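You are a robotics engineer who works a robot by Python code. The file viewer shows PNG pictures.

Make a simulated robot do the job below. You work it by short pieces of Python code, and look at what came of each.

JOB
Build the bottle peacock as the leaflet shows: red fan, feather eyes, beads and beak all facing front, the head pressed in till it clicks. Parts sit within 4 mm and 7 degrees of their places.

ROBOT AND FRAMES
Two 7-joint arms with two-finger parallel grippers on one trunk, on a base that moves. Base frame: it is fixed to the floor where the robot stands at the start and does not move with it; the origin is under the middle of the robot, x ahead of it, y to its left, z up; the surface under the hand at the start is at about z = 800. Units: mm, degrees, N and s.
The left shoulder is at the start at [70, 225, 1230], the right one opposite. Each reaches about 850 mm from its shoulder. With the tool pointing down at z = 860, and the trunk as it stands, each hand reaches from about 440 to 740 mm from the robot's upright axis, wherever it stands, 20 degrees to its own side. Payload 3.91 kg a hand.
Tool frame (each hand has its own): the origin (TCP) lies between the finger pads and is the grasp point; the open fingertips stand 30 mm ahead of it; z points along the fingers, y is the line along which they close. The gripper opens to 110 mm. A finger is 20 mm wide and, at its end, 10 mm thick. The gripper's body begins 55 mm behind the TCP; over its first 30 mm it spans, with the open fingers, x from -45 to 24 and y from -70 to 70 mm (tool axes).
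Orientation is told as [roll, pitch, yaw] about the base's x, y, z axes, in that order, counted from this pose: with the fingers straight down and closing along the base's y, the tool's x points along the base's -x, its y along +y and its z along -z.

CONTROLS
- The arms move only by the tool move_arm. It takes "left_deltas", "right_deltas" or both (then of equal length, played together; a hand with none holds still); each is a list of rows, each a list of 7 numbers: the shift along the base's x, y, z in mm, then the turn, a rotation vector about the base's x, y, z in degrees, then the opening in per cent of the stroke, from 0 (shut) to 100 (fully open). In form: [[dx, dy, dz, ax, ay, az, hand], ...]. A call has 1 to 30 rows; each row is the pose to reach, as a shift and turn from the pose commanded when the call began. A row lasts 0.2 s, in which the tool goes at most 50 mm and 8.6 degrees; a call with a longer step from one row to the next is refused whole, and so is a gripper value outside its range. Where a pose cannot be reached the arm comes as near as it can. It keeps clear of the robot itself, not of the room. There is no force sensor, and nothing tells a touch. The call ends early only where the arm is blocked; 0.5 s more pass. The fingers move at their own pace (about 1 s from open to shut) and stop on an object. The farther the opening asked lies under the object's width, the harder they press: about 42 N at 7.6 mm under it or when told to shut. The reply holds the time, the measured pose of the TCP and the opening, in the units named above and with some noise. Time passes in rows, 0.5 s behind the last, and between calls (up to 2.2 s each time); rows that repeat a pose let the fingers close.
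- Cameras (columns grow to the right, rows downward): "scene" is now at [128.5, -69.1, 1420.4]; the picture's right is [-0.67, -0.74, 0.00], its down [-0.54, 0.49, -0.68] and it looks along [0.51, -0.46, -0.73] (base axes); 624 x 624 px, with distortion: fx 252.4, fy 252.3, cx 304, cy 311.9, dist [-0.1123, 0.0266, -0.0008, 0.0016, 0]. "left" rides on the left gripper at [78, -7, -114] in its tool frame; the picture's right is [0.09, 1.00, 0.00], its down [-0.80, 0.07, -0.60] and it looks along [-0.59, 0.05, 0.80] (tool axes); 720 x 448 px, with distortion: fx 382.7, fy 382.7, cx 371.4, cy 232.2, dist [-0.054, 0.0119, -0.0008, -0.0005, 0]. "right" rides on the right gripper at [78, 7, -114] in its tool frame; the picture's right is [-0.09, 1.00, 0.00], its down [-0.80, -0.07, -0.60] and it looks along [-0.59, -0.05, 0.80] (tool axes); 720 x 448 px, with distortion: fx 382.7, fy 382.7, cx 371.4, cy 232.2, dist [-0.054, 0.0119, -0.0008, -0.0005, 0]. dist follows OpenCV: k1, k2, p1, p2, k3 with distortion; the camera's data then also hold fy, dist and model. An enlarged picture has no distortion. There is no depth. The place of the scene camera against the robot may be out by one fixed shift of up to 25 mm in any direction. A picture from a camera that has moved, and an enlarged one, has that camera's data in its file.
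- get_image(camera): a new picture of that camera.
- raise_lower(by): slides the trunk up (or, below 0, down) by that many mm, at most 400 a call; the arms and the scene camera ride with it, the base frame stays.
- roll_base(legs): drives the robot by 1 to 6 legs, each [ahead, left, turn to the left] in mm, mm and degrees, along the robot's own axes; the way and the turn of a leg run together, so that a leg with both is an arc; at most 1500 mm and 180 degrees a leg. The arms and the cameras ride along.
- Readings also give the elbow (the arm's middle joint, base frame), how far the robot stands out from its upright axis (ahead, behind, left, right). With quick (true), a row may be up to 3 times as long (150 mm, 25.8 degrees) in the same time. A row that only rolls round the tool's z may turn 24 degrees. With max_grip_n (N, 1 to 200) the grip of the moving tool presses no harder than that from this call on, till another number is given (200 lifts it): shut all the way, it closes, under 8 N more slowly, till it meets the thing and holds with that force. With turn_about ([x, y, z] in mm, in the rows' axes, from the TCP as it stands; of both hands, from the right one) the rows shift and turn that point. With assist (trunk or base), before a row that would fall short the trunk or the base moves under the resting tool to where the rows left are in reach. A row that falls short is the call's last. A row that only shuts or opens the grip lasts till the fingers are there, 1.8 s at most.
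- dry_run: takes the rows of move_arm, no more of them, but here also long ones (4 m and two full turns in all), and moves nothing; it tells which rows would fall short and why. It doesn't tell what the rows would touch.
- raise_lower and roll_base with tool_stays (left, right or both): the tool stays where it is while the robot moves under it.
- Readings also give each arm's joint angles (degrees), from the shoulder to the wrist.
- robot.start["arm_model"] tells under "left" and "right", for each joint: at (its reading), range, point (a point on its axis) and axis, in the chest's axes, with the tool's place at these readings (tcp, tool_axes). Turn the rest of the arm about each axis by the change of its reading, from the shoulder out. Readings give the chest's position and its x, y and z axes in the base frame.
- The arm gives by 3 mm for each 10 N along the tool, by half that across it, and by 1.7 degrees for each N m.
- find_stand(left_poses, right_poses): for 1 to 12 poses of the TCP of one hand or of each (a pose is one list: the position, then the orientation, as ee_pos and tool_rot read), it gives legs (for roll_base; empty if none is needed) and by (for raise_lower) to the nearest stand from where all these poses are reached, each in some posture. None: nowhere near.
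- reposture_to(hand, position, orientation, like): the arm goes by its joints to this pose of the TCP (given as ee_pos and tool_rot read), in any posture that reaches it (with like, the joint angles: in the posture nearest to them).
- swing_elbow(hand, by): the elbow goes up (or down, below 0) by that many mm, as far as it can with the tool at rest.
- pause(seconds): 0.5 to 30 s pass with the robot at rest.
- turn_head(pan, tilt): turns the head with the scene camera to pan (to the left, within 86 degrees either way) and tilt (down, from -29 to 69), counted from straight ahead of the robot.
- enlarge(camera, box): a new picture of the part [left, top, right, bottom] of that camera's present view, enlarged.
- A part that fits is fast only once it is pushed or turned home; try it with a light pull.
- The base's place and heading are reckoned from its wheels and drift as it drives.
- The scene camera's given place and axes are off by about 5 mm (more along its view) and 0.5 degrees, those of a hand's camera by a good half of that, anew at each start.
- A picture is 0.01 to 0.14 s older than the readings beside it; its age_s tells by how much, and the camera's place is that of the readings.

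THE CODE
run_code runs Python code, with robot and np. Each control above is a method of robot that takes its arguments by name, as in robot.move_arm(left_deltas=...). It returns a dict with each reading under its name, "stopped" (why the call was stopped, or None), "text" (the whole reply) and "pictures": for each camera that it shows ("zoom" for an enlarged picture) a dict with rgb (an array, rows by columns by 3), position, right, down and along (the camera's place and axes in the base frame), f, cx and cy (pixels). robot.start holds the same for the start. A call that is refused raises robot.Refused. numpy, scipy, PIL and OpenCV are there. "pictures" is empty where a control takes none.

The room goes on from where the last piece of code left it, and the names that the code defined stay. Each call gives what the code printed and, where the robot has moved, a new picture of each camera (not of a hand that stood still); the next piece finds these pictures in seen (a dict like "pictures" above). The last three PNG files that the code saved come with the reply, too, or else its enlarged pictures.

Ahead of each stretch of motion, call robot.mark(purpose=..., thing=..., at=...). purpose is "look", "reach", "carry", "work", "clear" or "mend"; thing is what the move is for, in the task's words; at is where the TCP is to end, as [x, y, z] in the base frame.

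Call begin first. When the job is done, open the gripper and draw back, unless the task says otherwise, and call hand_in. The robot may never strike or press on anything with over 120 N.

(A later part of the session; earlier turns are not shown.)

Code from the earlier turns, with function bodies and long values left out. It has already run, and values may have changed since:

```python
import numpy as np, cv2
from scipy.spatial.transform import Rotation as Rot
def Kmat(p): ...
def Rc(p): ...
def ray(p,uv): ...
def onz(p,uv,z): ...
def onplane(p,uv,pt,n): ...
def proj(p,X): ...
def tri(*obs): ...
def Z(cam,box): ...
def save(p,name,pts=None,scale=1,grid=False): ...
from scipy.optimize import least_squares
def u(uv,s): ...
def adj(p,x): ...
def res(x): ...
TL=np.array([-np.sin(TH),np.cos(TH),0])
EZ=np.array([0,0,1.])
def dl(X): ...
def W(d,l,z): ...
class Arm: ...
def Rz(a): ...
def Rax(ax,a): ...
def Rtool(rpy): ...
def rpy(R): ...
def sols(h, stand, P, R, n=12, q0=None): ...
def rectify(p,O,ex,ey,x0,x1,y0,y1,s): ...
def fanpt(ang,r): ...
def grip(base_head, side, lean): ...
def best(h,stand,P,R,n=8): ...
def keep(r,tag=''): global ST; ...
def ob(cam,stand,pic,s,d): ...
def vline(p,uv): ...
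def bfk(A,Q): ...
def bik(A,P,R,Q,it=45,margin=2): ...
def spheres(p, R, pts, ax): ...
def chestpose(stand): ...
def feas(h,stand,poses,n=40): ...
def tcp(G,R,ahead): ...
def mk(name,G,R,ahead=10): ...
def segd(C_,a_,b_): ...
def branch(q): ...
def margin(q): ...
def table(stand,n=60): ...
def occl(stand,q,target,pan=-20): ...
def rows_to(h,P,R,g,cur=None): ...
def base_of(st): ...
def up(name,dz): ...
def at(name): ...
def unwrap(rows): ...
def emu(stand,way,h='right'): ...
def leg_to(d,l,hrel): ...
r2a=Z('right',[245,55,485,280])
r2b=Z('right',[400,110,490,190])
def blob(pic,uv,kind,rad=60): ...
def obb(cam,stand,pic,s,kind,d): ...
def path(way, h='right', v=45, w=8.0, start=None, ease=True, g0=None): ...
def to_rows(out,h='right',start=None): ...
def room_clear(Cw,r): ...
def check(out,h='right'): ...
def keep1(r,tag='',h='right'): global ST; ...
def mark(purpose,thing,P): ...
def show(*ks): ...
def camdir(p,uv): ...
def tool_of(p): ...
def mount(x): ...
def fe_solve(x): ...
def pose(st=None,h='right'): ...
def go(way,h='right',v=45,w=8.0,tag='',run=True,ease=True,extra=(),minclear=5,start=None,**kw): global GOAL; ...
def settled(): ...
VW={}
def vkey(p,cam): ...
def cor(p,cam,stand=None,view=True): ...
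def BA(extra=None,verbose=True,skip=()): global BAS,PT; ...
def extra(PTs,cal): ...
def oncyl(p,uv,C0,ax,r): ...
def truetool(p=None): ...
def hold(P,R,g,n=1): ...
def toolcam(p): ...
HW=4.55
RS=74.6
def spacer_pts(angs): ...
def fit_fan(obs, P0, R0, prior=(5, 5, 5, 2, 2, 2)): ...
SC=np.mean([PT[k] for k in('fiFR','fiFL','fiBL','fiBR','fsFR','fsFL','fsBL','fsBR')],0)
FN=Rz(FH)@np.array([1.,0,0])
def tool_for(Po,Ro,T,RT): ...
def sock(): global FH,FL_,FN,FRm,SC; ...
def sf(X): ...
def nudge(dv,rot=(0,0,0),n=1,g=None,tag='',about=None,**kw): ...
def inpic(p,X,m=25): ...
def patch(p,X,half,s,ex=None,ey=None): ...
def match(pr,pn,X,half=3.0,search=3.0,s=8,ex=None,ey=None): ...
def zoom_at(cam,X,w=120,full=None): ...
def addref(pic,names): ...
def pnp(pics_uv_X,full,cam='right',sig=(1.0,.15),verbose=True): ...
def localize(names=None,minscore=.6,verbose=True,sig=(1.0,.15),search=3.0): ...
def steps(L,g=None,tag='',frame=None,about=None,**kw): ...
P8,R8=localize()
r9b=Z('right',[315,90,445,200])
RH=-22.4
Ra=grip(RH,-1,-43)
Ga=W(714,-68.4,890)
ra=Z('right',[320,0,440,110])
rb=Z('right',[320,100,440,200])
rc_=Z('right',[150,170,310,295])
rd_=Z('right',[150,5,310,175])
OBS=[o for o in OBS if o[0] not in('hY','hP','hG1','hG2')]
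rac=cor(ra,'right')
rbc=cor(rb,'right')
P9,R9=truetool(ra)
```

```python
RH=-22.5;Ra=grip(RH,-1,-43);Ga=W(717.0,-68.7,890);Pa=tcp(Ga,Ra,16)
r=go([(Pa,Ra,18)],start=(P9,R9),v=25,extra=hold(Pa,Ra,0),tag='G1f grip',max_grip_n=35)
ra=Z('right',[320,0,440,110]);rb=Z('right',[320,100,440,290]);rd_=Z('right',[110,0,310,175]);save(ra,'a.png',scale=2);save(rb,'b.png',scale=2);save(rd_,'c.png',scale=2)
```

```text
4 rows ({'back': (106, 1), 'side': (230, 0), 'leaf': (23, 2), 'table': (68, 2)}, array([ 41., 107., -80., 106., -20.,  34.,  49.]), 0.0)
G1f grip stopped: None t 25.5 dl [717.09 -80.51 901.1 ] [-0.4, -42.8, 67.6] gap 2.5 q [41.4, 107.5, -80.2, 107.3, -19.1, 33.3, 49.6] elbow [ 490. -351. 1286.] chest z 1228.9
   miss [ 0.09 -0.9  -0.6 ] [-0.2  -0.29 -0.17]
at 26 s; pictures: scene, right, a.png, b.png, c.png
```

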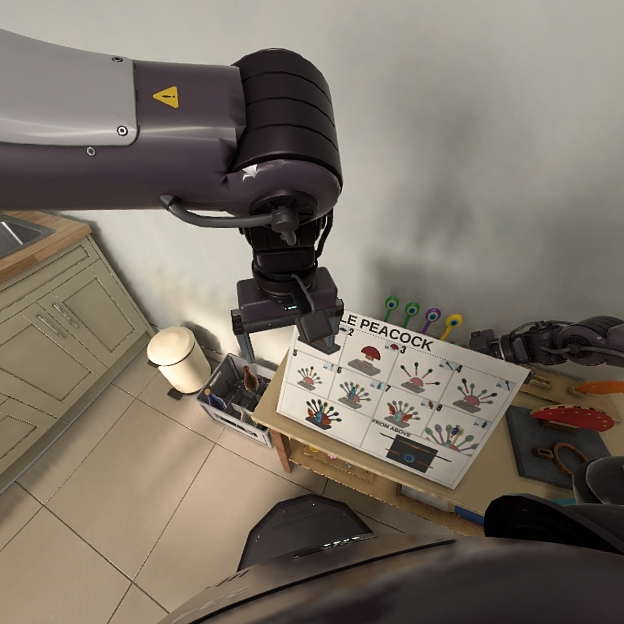

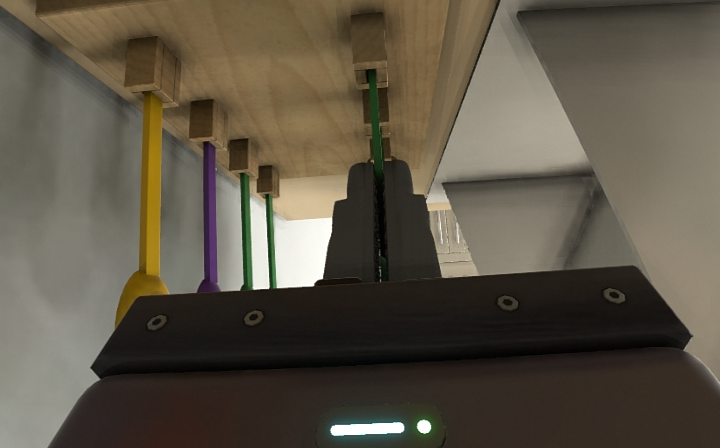

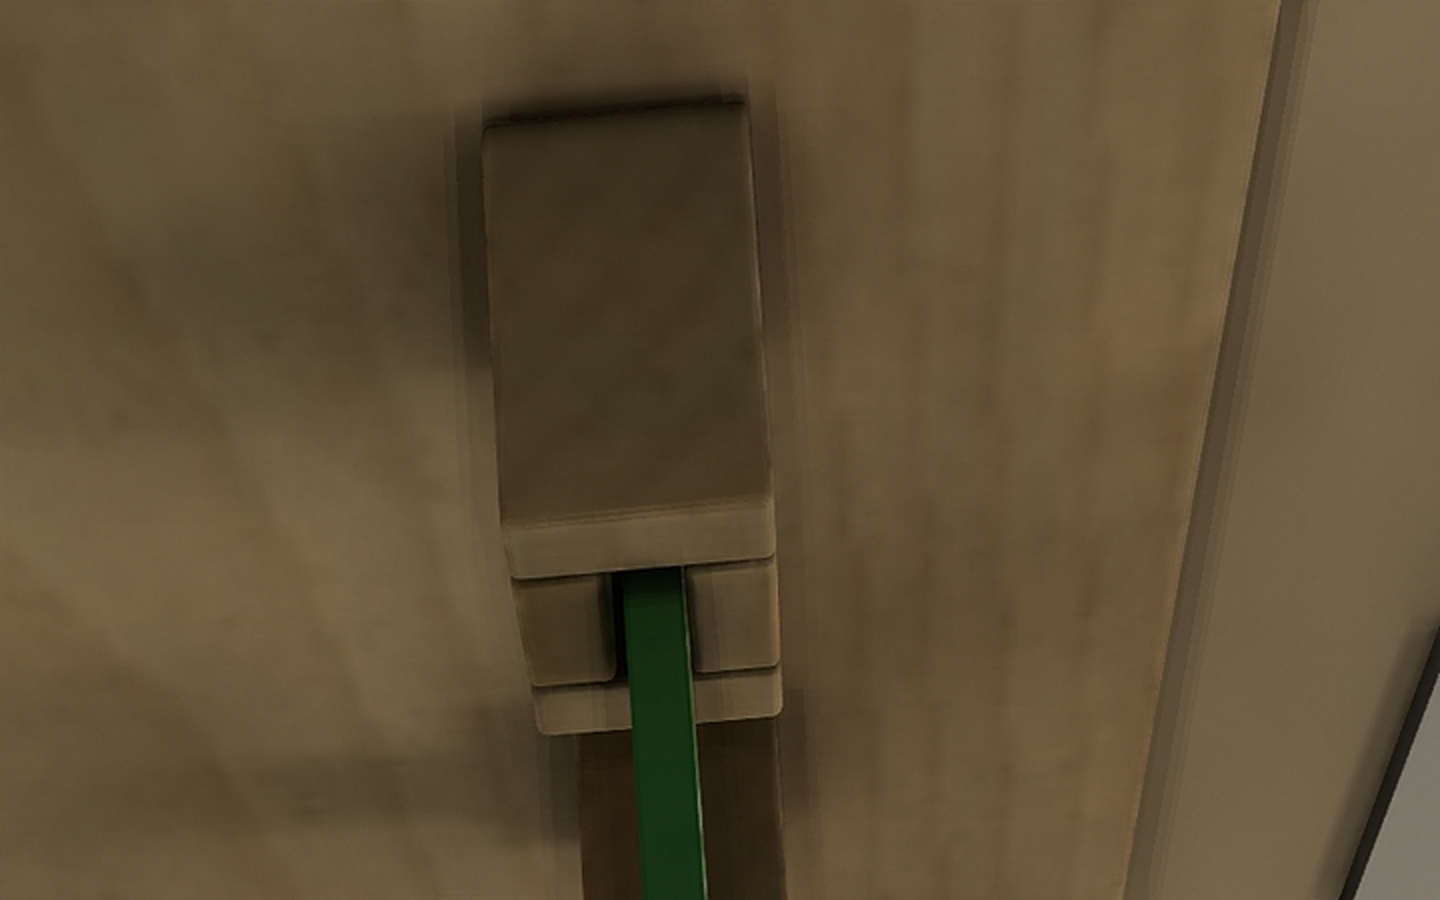

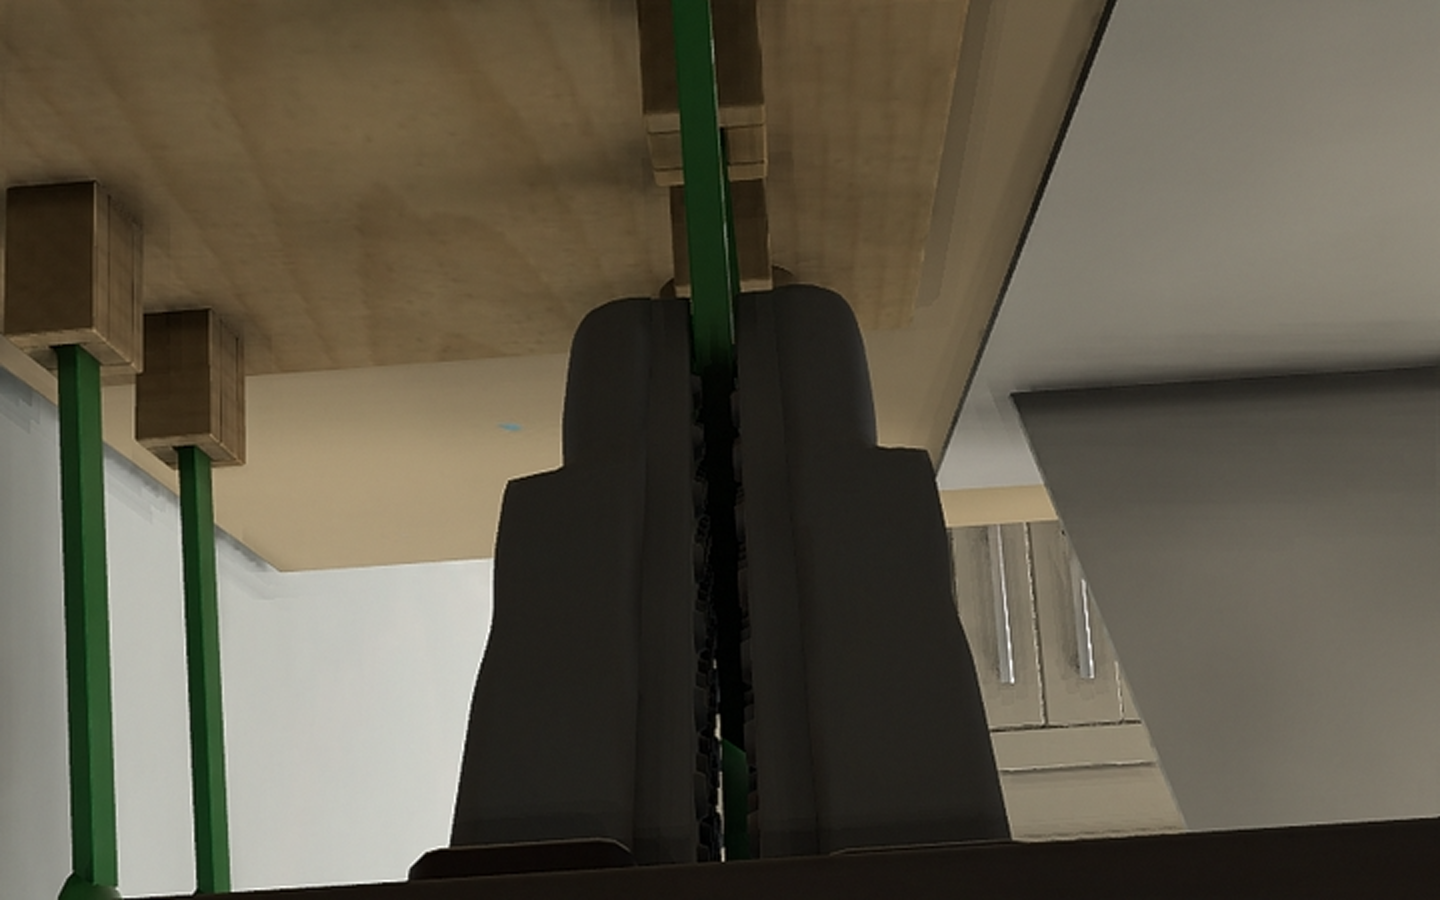

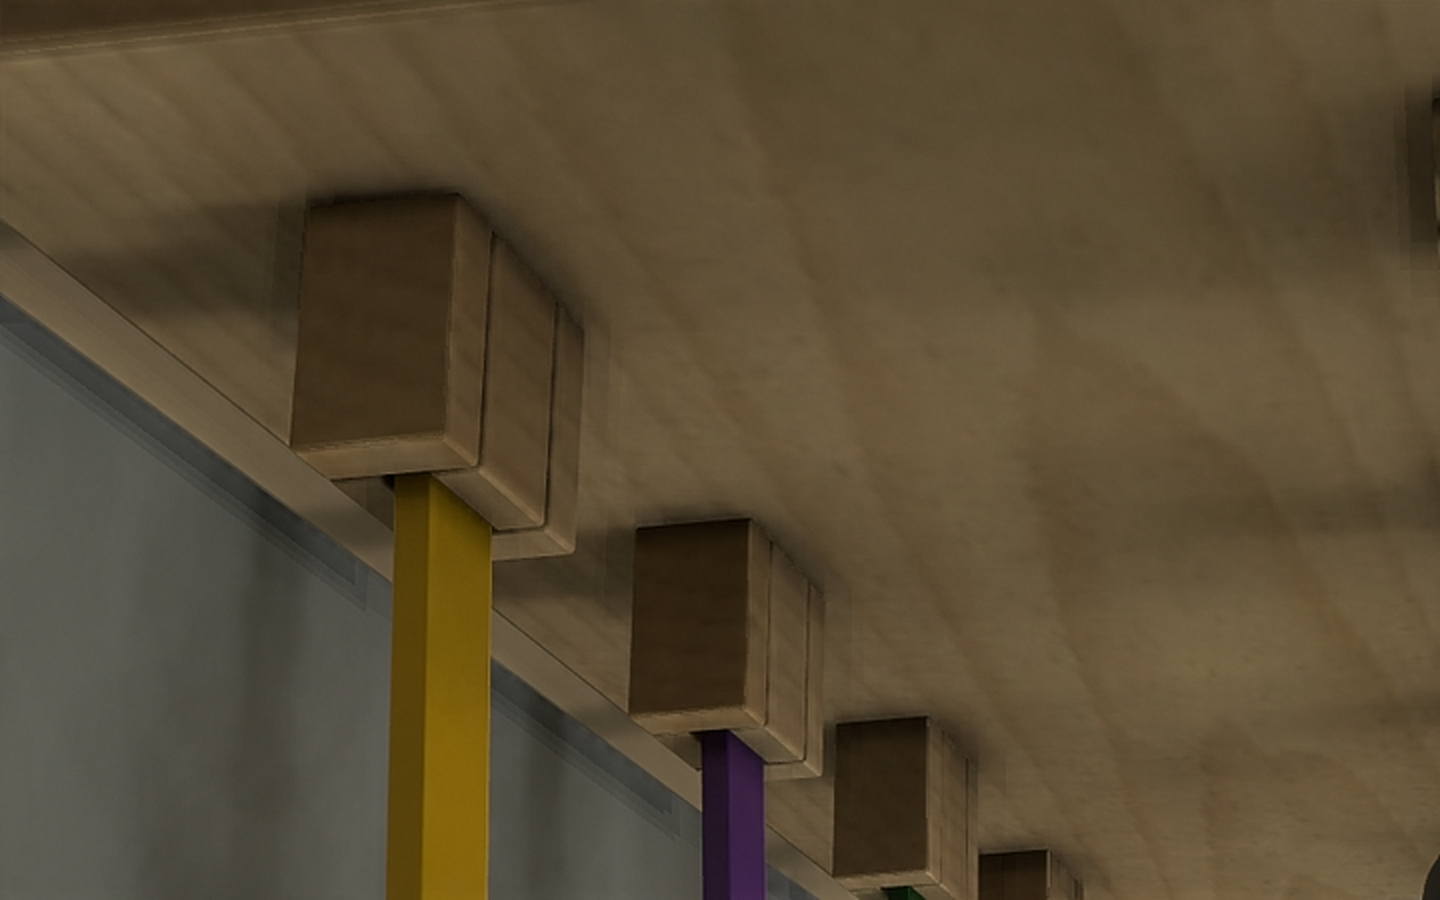

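```python
full=robot.get_image(camera='right')['pictures']['right']
HC=[W(724.02,-78.19,833),W(710.4,-78.56,833),W(710.5,-59.19,833),W(724.18,-59.24,833)]
pnp([(ra,u(uv,2),X) for uv,X in zip([(505,535),(772,505),(781,714),(539,736)],HC)]+[(rd_,u((291,449),2),PT['hYb'])],full)
P10,R10=truetool(full);print(dl(P10),rpy(R10))
rac=cor(ra,'right');print('holder foot',[dl(onplane(rac,u(uv,2),TL*-78.4,TL)) for uv in [(485,126),(745,100)]])
print('handle',[dl(onplane(rac,u(uv,2),TL*-72.9,TL)) for uv in [(624,580),(682,577),(643,890),(704,890)]])
FT=R10.T@(W(717.0,-68.7,807.5)-P10);FRT=R10.T@Rz(RH);print(FT)
FanC=SC+FRm@np.array([0.2,-0.2,7.65])
def slotR(a_): return Rax(FN,-a_)@FRm
def slot(a_,r_): return FanC+slotR(a_)[:,2]*r_
Pe,Re=tool_for(slot(60,83),slotR(60),FT,FRT);print(dl(Pe),rpy(Re))
def gp(d_,l_,z_,hd,side,lean,a_=16): R=grip(hd,side,lean);return (tcp(W(d_,l_,z_),R,a_),R,0)
mark('carry','green feather',Pe-slotR(60)[:,2]*38)
way=[(P10+EZ*16,R10,0),(P10+EZ*38,R10,0),gp(715,-120,950,-22,-1,-27),gp(697,-188,952,-18,-1,2),(Pe,Re,0)]
r=go(way,start=(P10,R10),v=32,tag='G1f to slot')
```

```text
pnp [-1.1   0.51 -0.68] [ 0.06 -0.05  0.16] res(mrad) [0.79 0.49 0.96 0.73 0.15]
[716.32 -80.17 899.95] [ -0.41 -42.96  67.66]
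holder foot [array([724.08, -78.4 , 809.23]), array([710.33, -78.4 , 809.2 ])]
handle [array([718.33, -72.9 , 832.73]), array([715.26, -72.9 , 832.86]), array([718.25, -72.9 , 850.6 ]), array([715.1 , -72.9 , 850.89])]
[54.62 -0.17 75.47]
[ 662.08 -217.75  950.73] [-0.26 17.04 75.22]
10 rows ({'back': (107, 0), 'side': (230, 1), 'leaf': (13, 9), 'table': (84, 0)}, array([ 19., 118., -44., 125., -70.,  -1.,  51.]), 0.0)
G1f to slot stopped: None t 27.9 dl [ 662.66 -220.6   951.  ] [-0.2, 17.0, 75.0] gap 2.4 q [18.4, 119.8, -44.7, 125.7, -68.3, -0.7, 51.4] elbow [ 487. -323. 1365.] chest z 1228.9
   miss [ 0.58 -2.85  0.27] [ 0.03  0.06 -0.23]
at 28 s; pictures: scene, right
```

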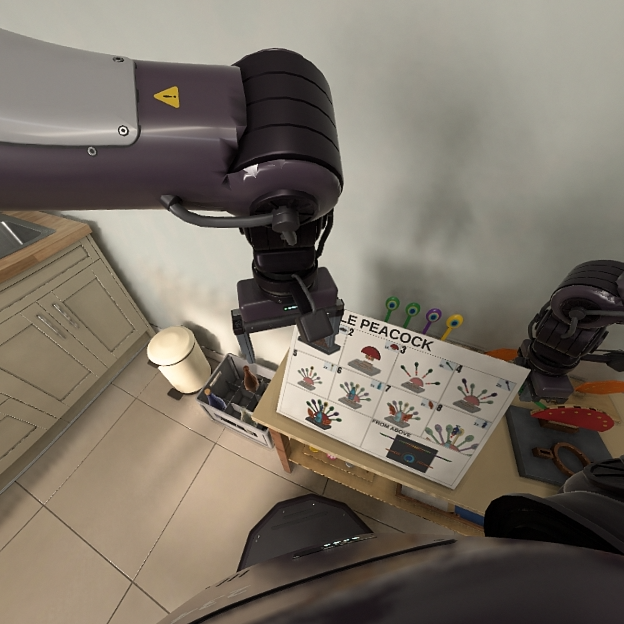

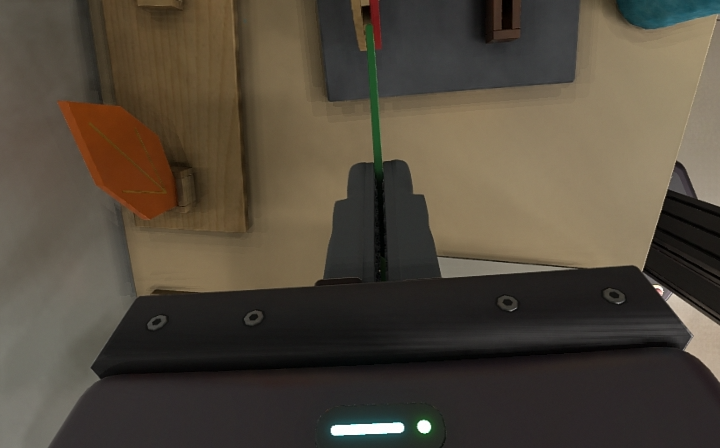

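```python
addref(r9b,['pBL']) if False else None
P11,R11=localize(['lwBL','lwFL','lwBR','lwFR'])
def tipinfo(P,R,a_):
    X=P+R@FT;Rf=R@FRT;Y=(X-FanC)@slotR(a_);print('tip in slot frame (back,left,radial)',Y,'rot',np.degrees(Rot.from_matrix(slotR(a_).T@Rf).as_rotvec()));return Y
tipinfo(P11,R11,60)
ra=Z('right',[315,0,425,68]);sa=zoom_at('scene',slot(60,82),w=50);save(ra,'a.png',scale=2);save(sa,'b.png',scale=2)
```

```text
[]
tip in slot frame (back,left,radial) [ 0.01 -3.18 79.25] rot [ 0.14  0.33 -0.01]
at 28 s; pictures: a.png, b.png
```

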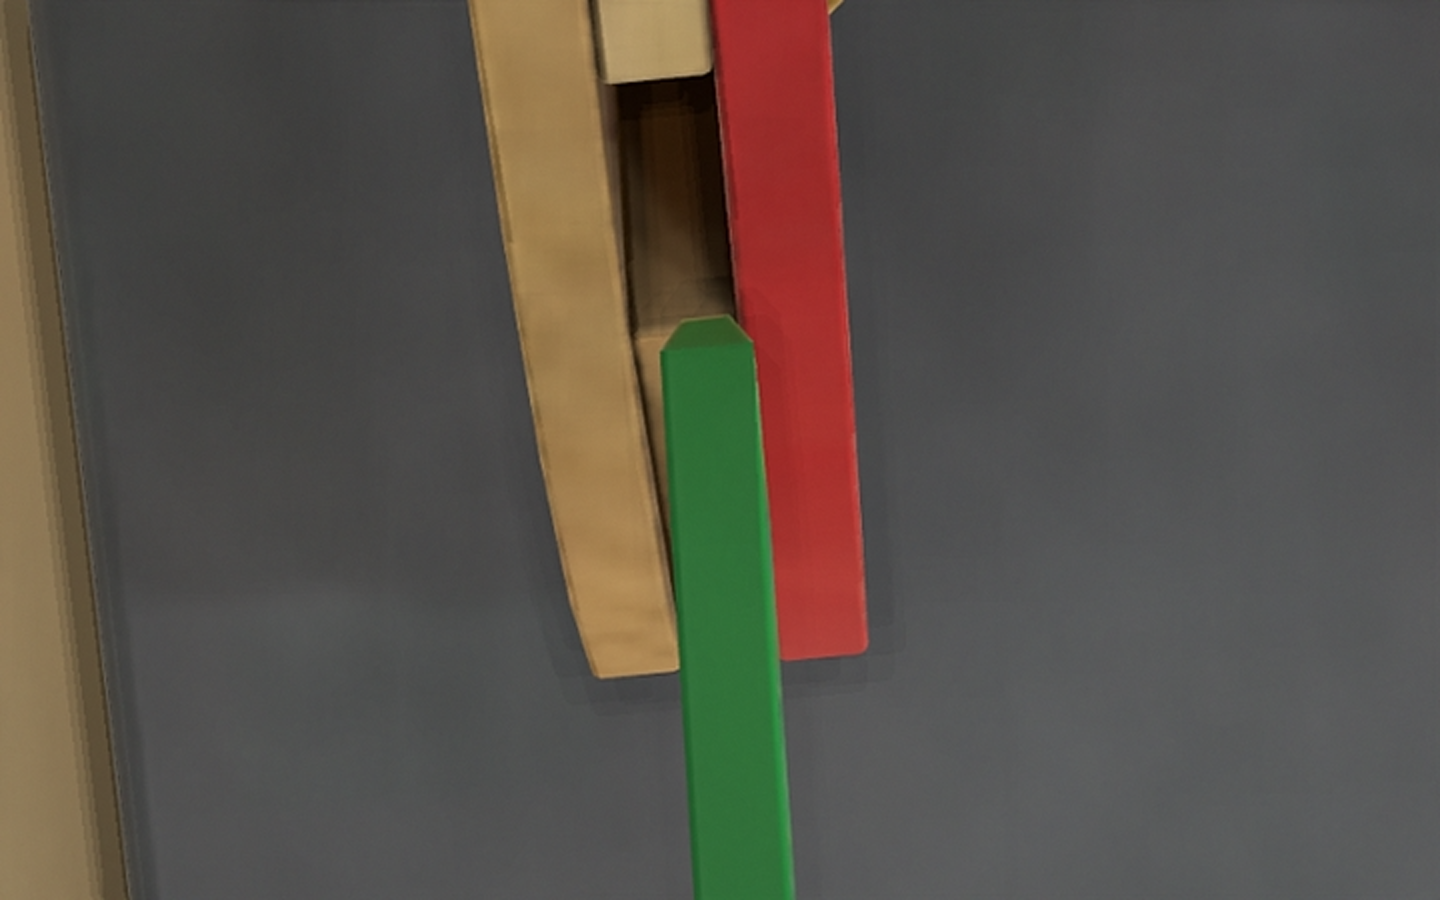

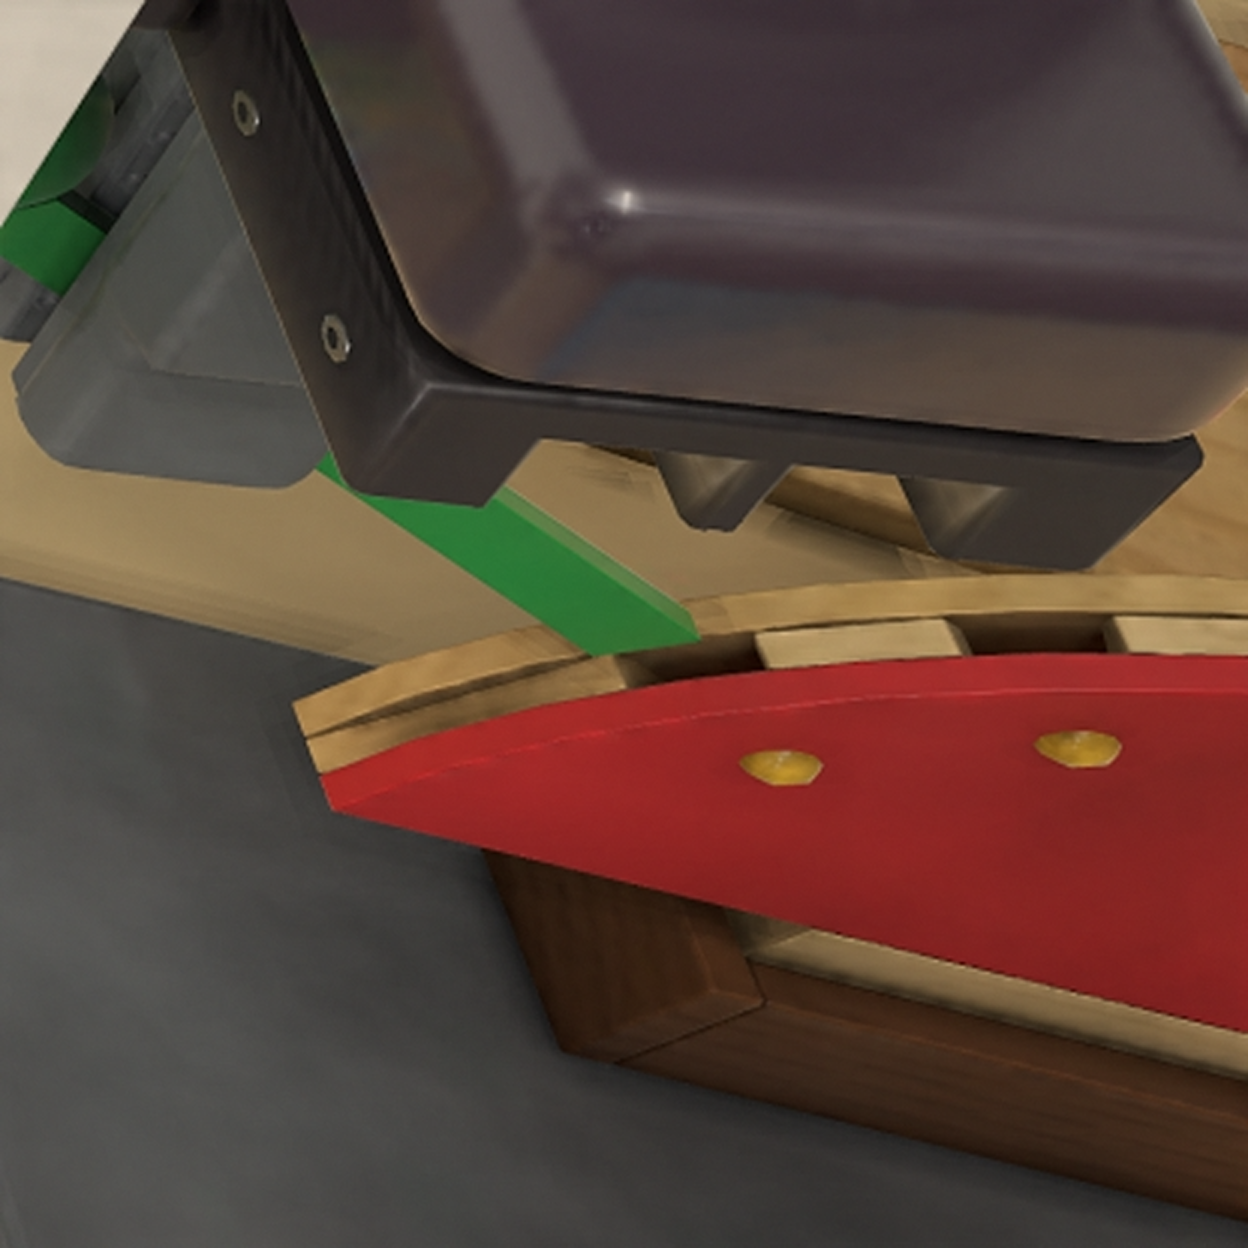

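```python
def sp_(a_,x=0,r_=None): return FanC+slotR(a_)[:,2]*(r_ or RS)+FN*x
def debias(pc,s_,refs):
    d_=np.array([np.array(u(uv,s_))-proj(pc,X)[0] for uv,X in refs]);b_=d_.mean(0);print('  bias px',b_,'scatter',(d_-b_).round(1).tolist())
    q=dict(pc);q['cx']=pc['cx']+b_[0];q['cy']=pc['cy']+b_[1];return q
HWD=4.3;HT=1.55;CH=1.5
def fit_tip(obs,a_,Y0,Rf=None,sig=3):
    Rs=slotR(a_);Rf=Rs if Rf is None else Rf
    def f(Y):
        o=[]
        for pc,s_,uv,Xf in obs:
            oo,v=ray(pc,u(uv,s_));o+=list(np.cross(FanC+Rs@Y+Rf@np.array(Xf,float)-oo,v)/(.25 if pc['position'][2]>1380 else .1))
        return np.r_[o,(Y-Y0)/sig]
    s=least_squares(f,Y0);print('  tip (back,left,radial)',s.x,'sd',np.sqrt(np.diag(np.linalg.inv(s.jac.T@s.jac))),'res',np.linalg.norm(s.fun[:-3].reshape(-1,3),axis=1).round(1));return s.x
rac=debias(cor(ra,'right'),2,[((657,79),sp_(60-HW)),((686,335),sp_(60+HW))])
sac=debias(cor(sa,'scene'),2,[((613,658),sp_(60+HW,2)),((756,634),sp_(60-HW,2)),((950,619),sp_(40+HW,2)),((1109,618),sp_(40-HW,2))])
Y=fit_tip([(rac,2,(707,346.5),(0,-HWD,CH)),(sac,2,(597,657),(-HT,HWD,CH)),(sac,2,(700,636),(-HT,-HWD,CH))],60,np.array([0,-2,80.]))
```

```text
bias px [-16.55 -39.84] scatter [[-1.0, -3.3], [1.0, 3.3]]
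  bias px [ 2.09 -1.5 ] scatter [[0.7, 1.3], [0.4, -0.6], [2.1, -0.9], [-3.2, 0.2]]
  tip (back,left,radial) [-0.96 -0.57 82.41] sd [0.09 0.22 0.22] res [0.9 0.7 2.2]
at 28 s; pictures: none, as the robot has not moved
```

```python
rb=Z('right',[470,0,600,90]);rc_=Z('right',[50,90,260,240]);rd_=Z('right',[310,40,430,115])
save(rb,'a.png',pts=proj(cor(rb,'right'),[PT[k] for k in('lwBL','lwFL')]),scale=2);save(rc_,'b.png',pts=proj(cor(rc_,'right'),[PT[k] for k in('lwV','lwTip','r1FL')]),scale=2);save(rd_,'c.png',pts=proj(cor(rd_,'right'),[PT['pBL']]),scale=2)
```

```text
Traceback (most recent call last):
  File "code70", line 3, in <module>
    save(rb,'a.png',pts=proj(cor(rb,'right'),[PT[k] for k in('lwBL','lwFL')]),scale=2);save(rc_,'b.png',pts=proj(cor(rc_,'right'),[PT[k] for k in('lwV','lwTip','r1FL')]),scale=2);save(rd_,'c.png',pts=proj(cor(rd_,'right'),[PT['pBL']]),scale=2)
                                                                                                                                   ~~^^^
KeyError: 'r1FL'
at 28 s; pictures: a.png
```

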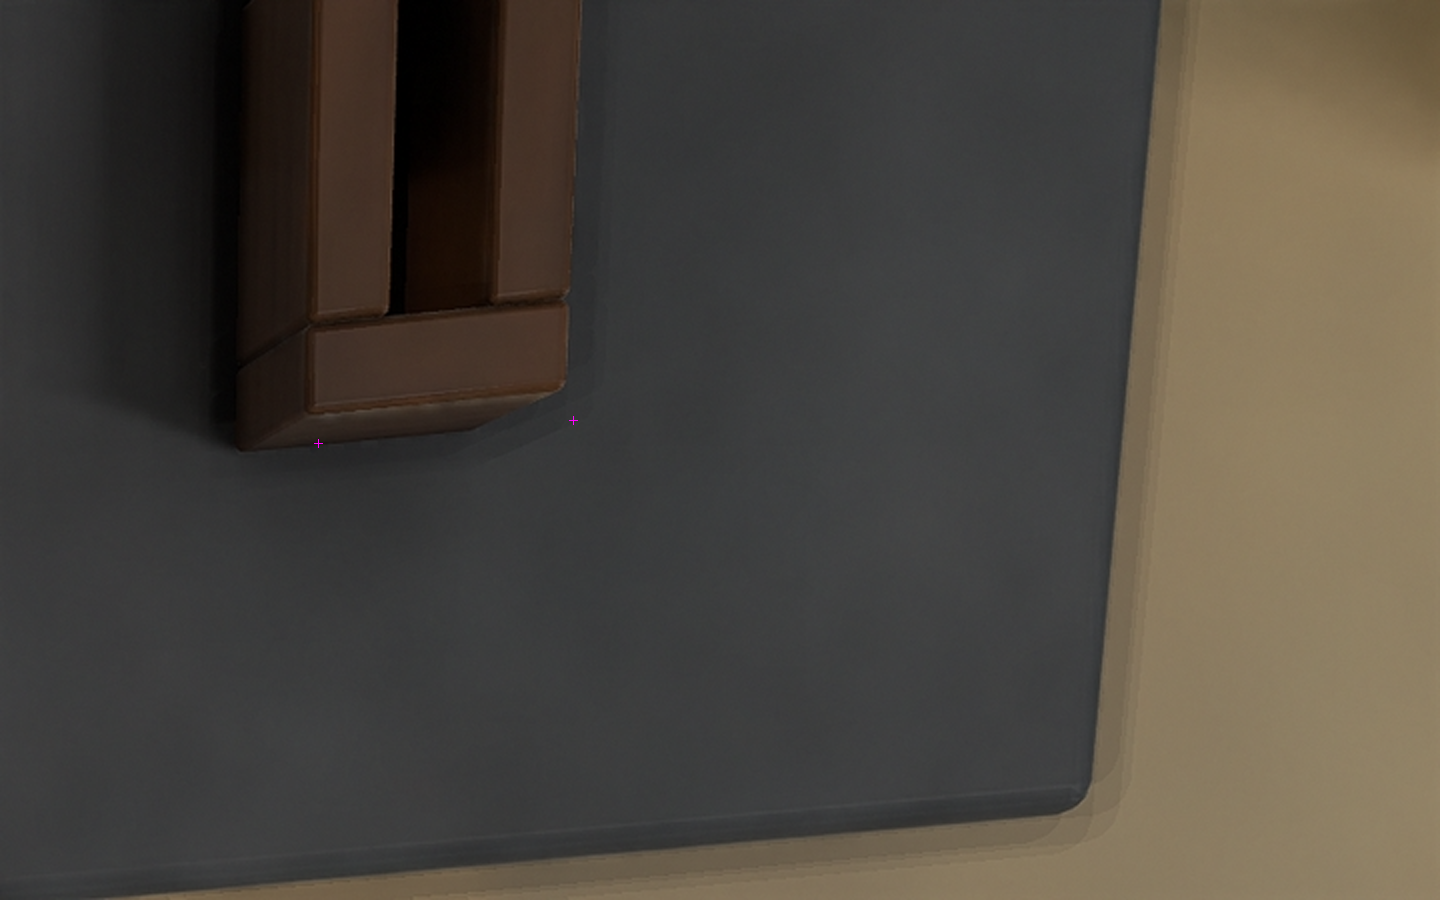

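```python
r=steps([(0.95,0.5,-5.5)],frame=slotR(60),tag='G1f mouth')
ra=Z('right',[315,0,425,68]);sa=zoom_at('scene',slot(60,78),w=50);save(ra,'a.png',scale=2);save(sa,'b.png',scale=2)
```

```text
G1f mouth stopped: None t 28.5 dl [ 662.52 -224.45  948.9 ] [-0.1, 16.9, 74.9] gap 2.4 q [18.4, 119.9, -45.7, 125.2, -67.3, -0.8, 50.7] elbow [ 487. -323. 1365.] chest z 1228.9
   asked [ 0.95  0.5  -5.5 ] [0. 0. 0.] read [-0.65 -0.08 -4.34] [0.1  0.16 0.02] dq [ 0.   0.1 -1.  -0.5  1.  -0.1 -0.7]
at 28 s; pictures: scene, right, a.png, b.png
```

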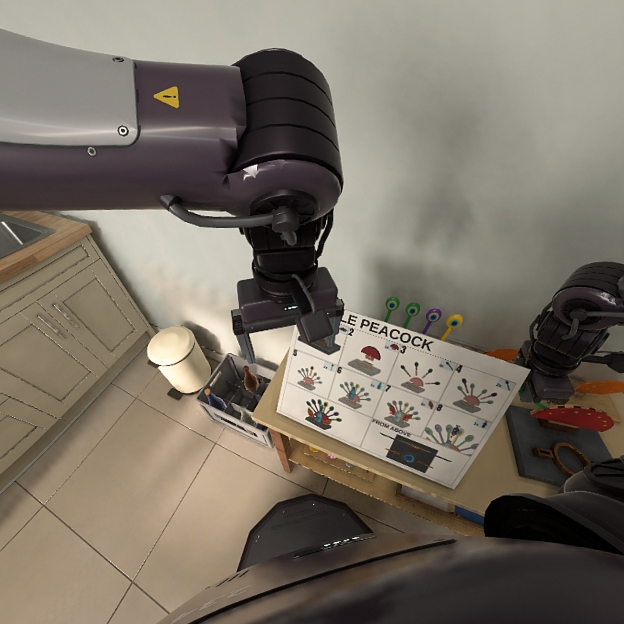

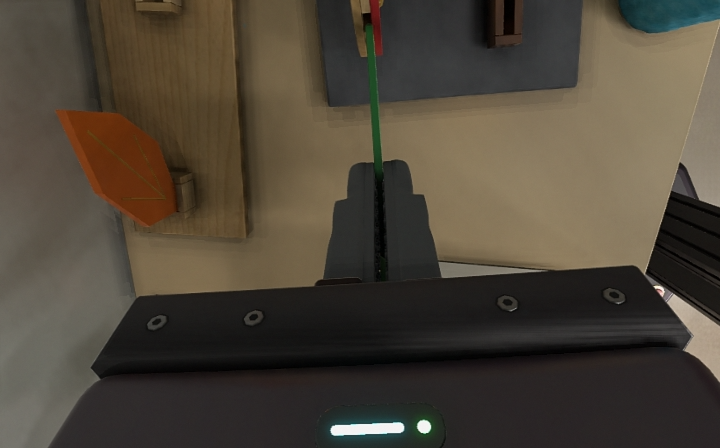

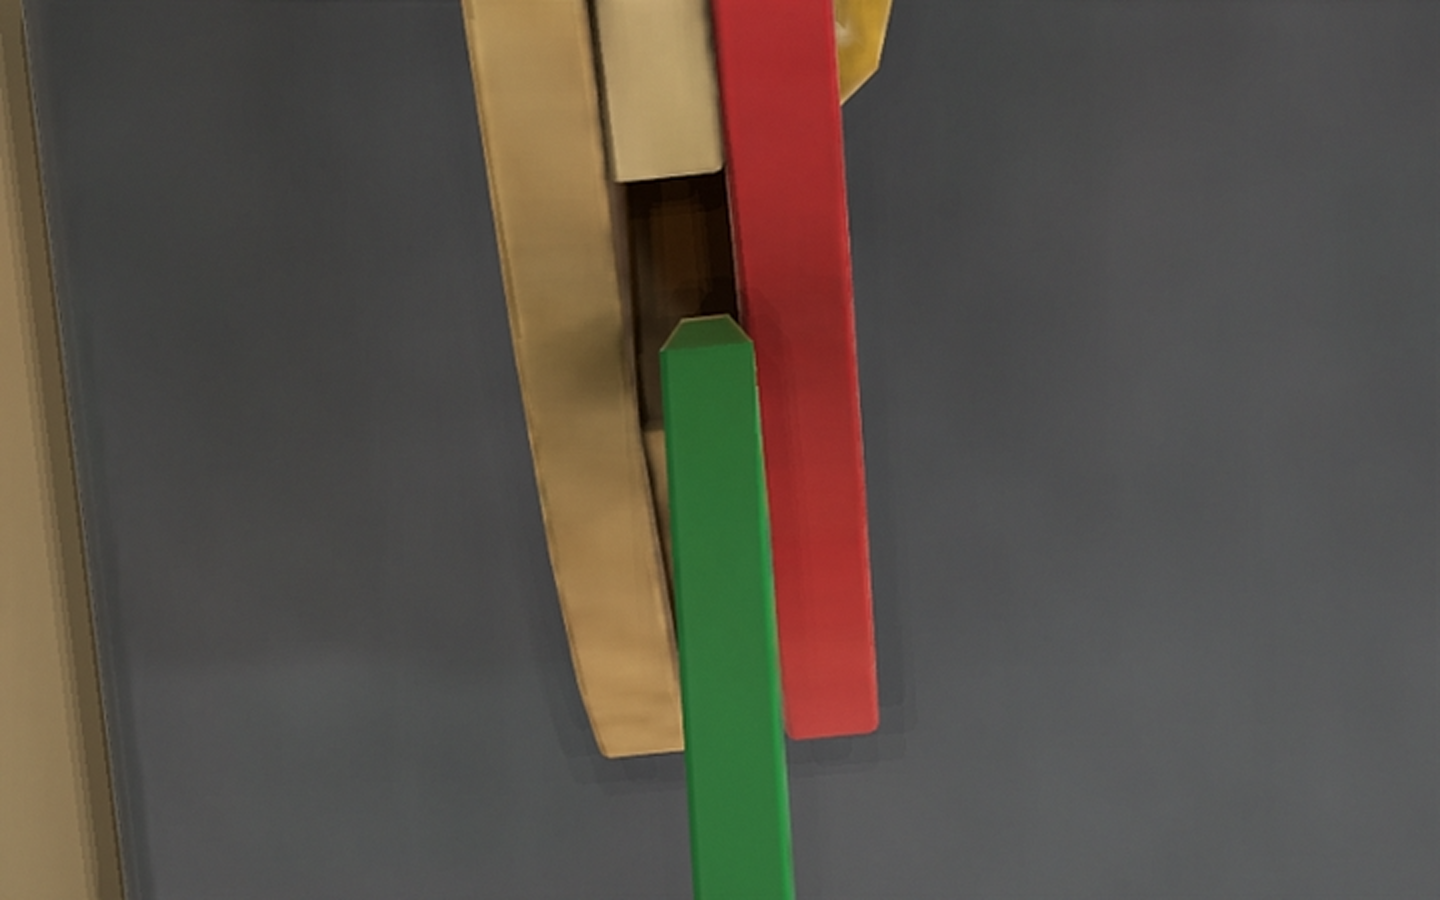

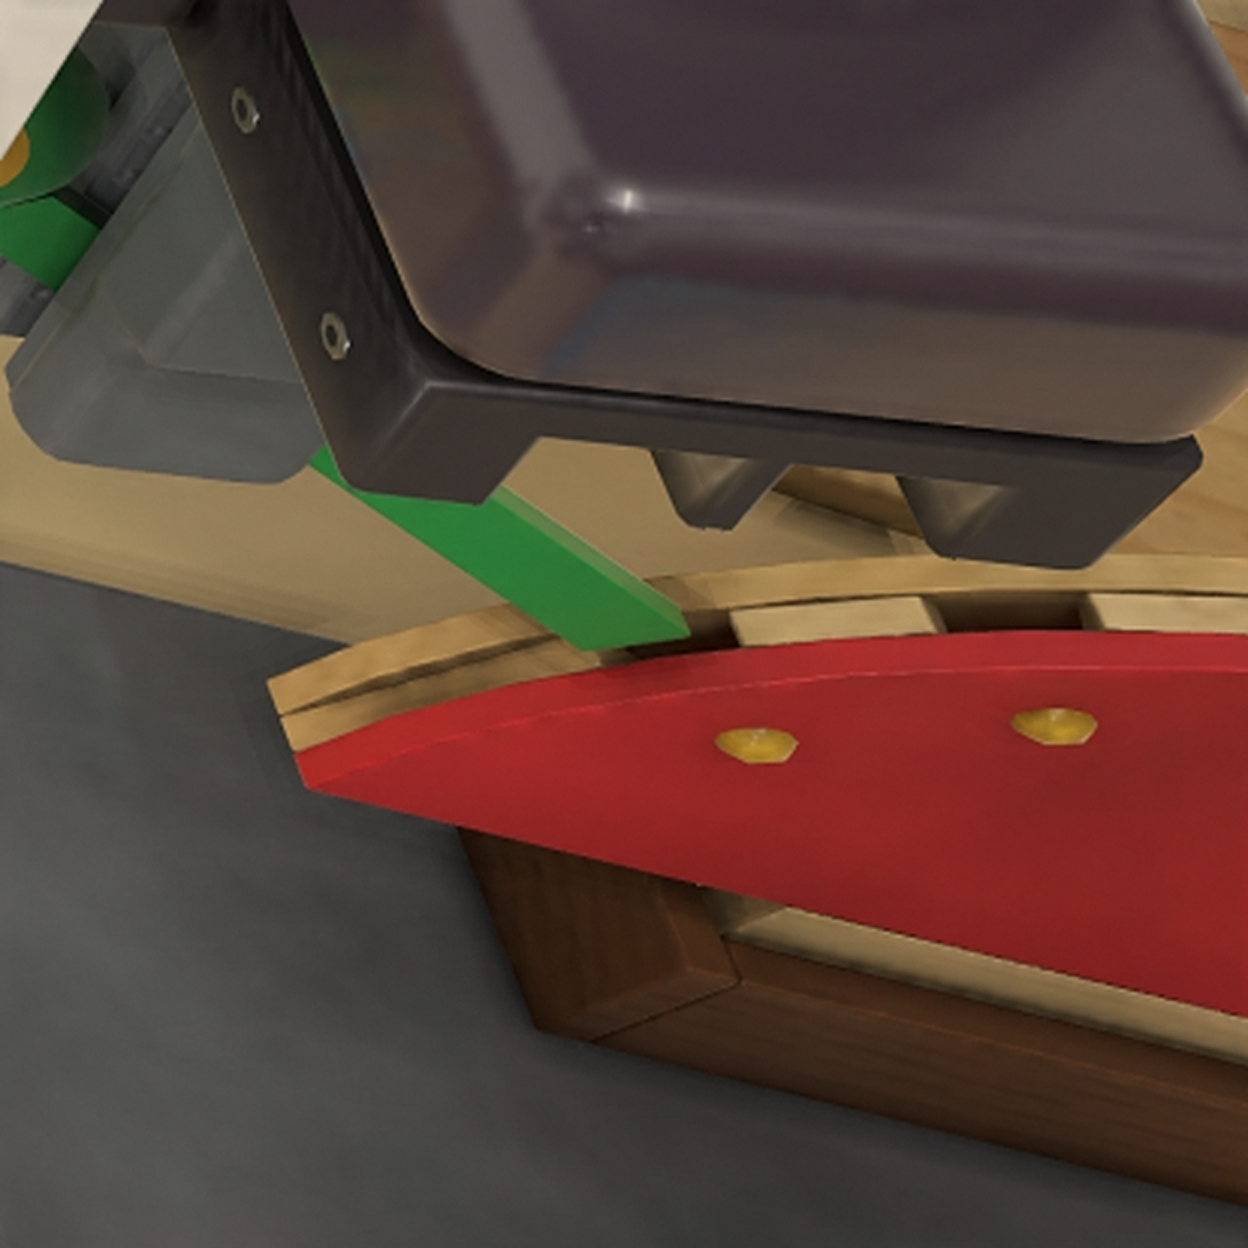

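```python
rac=debias(cor(ra,'right'),2,[((669,177),sp_(60-HW)),((695,425),sp_(60+HW))])
sac=debias(cor(sa,'scene'),2,[((731,612),sp_(60-HW,2)),((924,597),sp_(40+HW,2)),((1084,596),sp_(40-HW,2))])
Y=fit_tip([(rac,2,(707,346.5),(0,-HWD,CH)),(sac,2,(585,651),(-HT,HWD,CH)),(sac,2,(690,633),(-HT,-HWD,CH))],60,np.array([0,0,77.]))
```

```text
bias px [-17.78   7.11] scatter [[-0.2, -0.2], [0.2, 0.2]]
  bias px [ 2.98 -1.03] scatter [[0.9, -0.2], [2.0, -0.4], [-2.9, 0.7]]
  tip (back,left,radial) [-0.78  0.36 77.91] sd [0.09 0.22 0.23] res [0.9 0.9 1.6]
at 28 s; pictures: none, as the robot has not moved
```

```python
r=steps([(0.9,-0.3,-1.2),(0.9,-0.3,-4),(0.9,-0.3,-8)],frame=slotR(60),tag='G1f enter')
ra=Z('right',[315,0,425,68]);sa=zoom_at('scene',slot(60,78),w=50);save(ra,'a.png',scale=1.5);save(sa,'b.png',scale=1.5)
```

```text
G1f enter stopped: None t 29.4 dl [ 664.54 -231.41  943.4 ] [-0.1, 17.0, 74.9] gap 2.4 q [18.3, 120.0, -47.0, 124.2, -66.1, -1.2, 49.5] elbow [ 487. -323. 1365.] chest z 1228.9
   asked [ 0.9 -0.3 -8. ] [0. 0. 0.] read [ 1.08  1.18 -8.95] [-0.1  0.   0. ] dq [-0.1  0.1 -1.3 -1.   1.2 -0.4 -1.2]
at 29 s; pictures: scene, right, a.png, b.png
```

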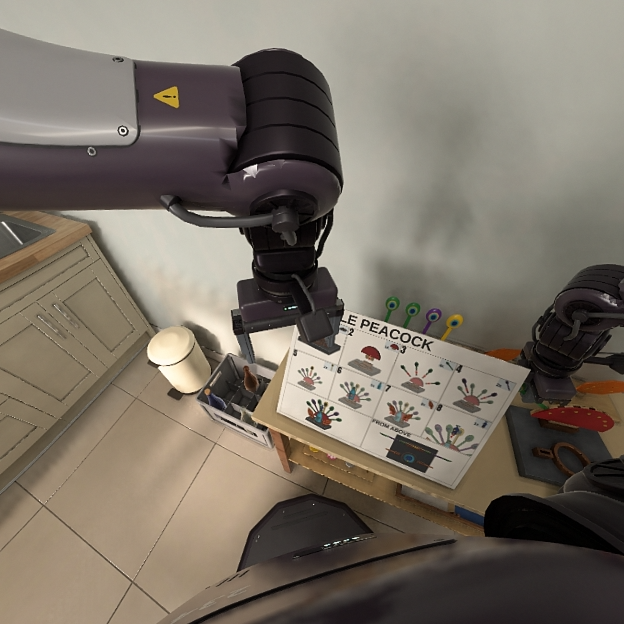

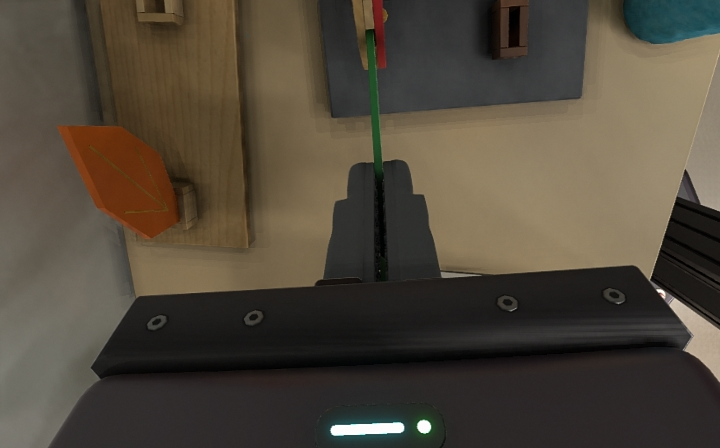

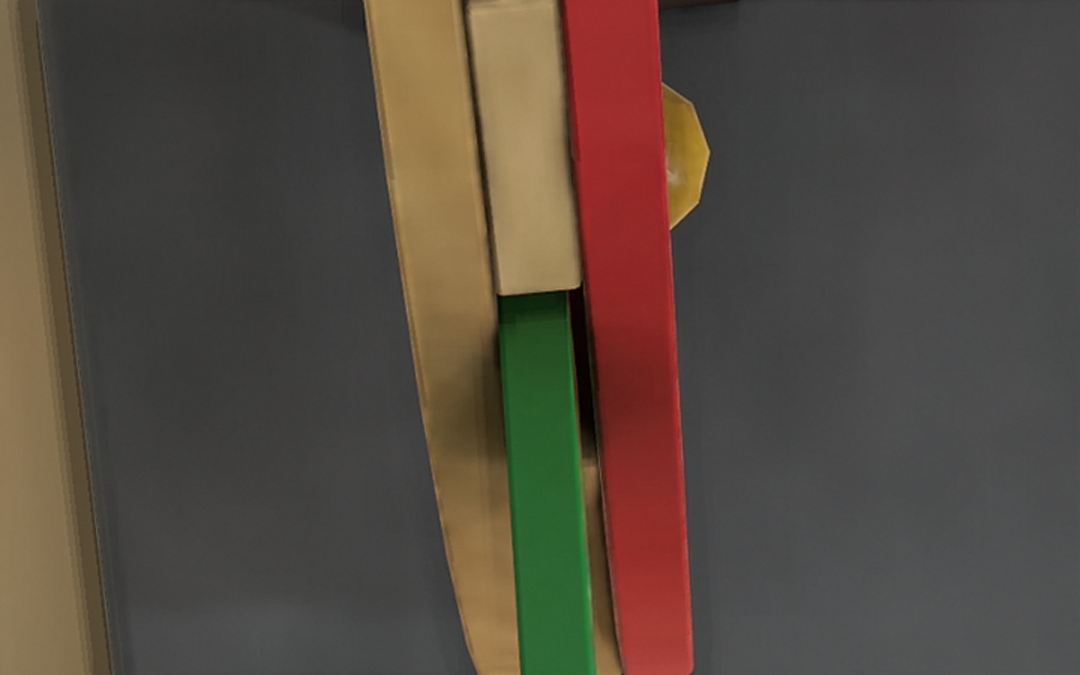

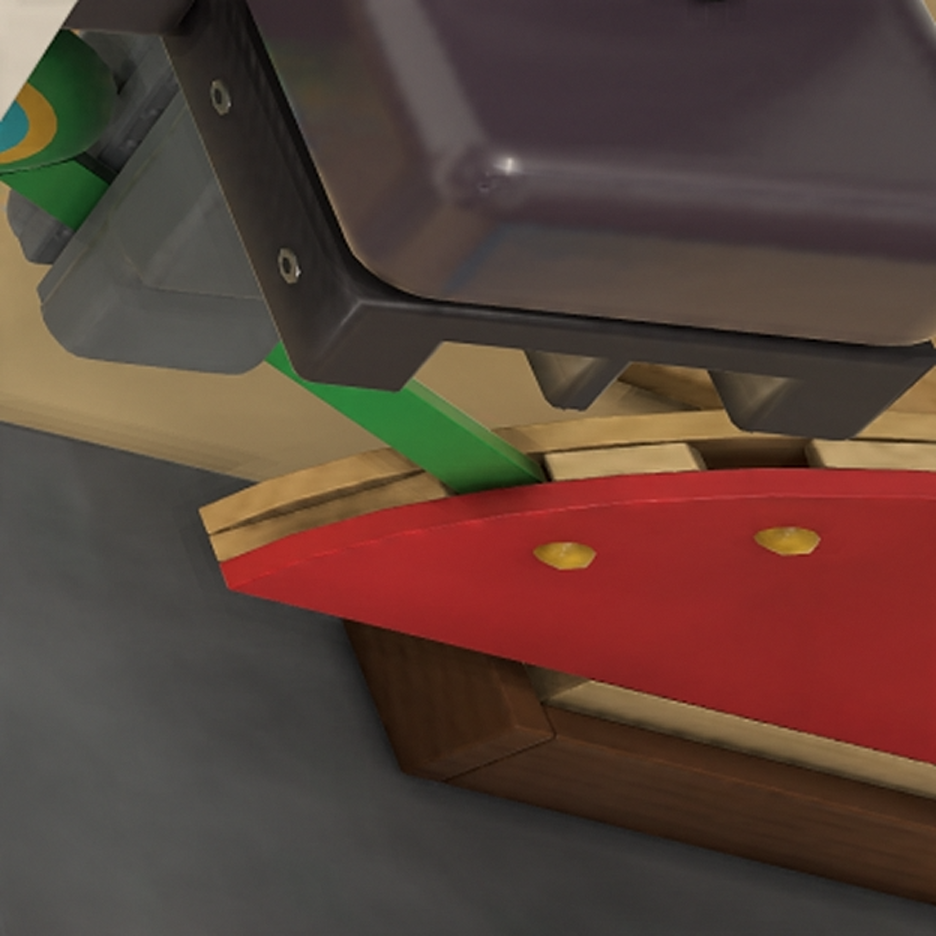

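```python
mark('work','green feather',pose(ST)[0]-slotR(60)[:,2]*25)
r=steps([(-0.4,0,-7),(-0.4,0,-15),(-0.4,0,-22),(-0.4,0,-26)],frame=slotR(60),tag='G1f in')
ra=Z('right',[310,10,440,130]);sa=zoom_at('scene',slot(60,60),w=80);save(ra,'a.png',scale=2);save(sa,'b.png',scale=1.5)
P12,R12=localize(['lwBL','lwFL','lwBR','lwFR','fsFL','speck'],search=5,sig=(1.5,.2));tipinfo(P12,R12,60)
```

```text
G1f in stopped: None t 30.6 dl [ 667.71 -251.09  931.1 ] [-0.2, 17.0, 75.0] gap 2.4 q [18.3, 120.9, -52.1, 122.1, -61.5, -2.0, 45.9] elbow [ 484. -322. 1366.] chest z 1228.7
   asked [ -0.4  -0.  -26. ] [0. 0. 0.] read [  0.54   0.69 -23.41] [-0.   -0.16 -0.02] dq [ 0.   0.9 -5.1 -2.1  4.6 -0.8 -3.6]
[('lwBL', 0.65), ('lwFR', 0.68)]
pnp [-0.04  0.42 -0.47] [ 0.04 -0.01  0.01] res(mrad) [0.09 0.1 ]
tip in slot frame (back,left,radial) [ 0.41 -0.66 43.74] rot [0.1  0.09 0.01]
at 31 s; pictures: scene, right, a.png, b.png
```

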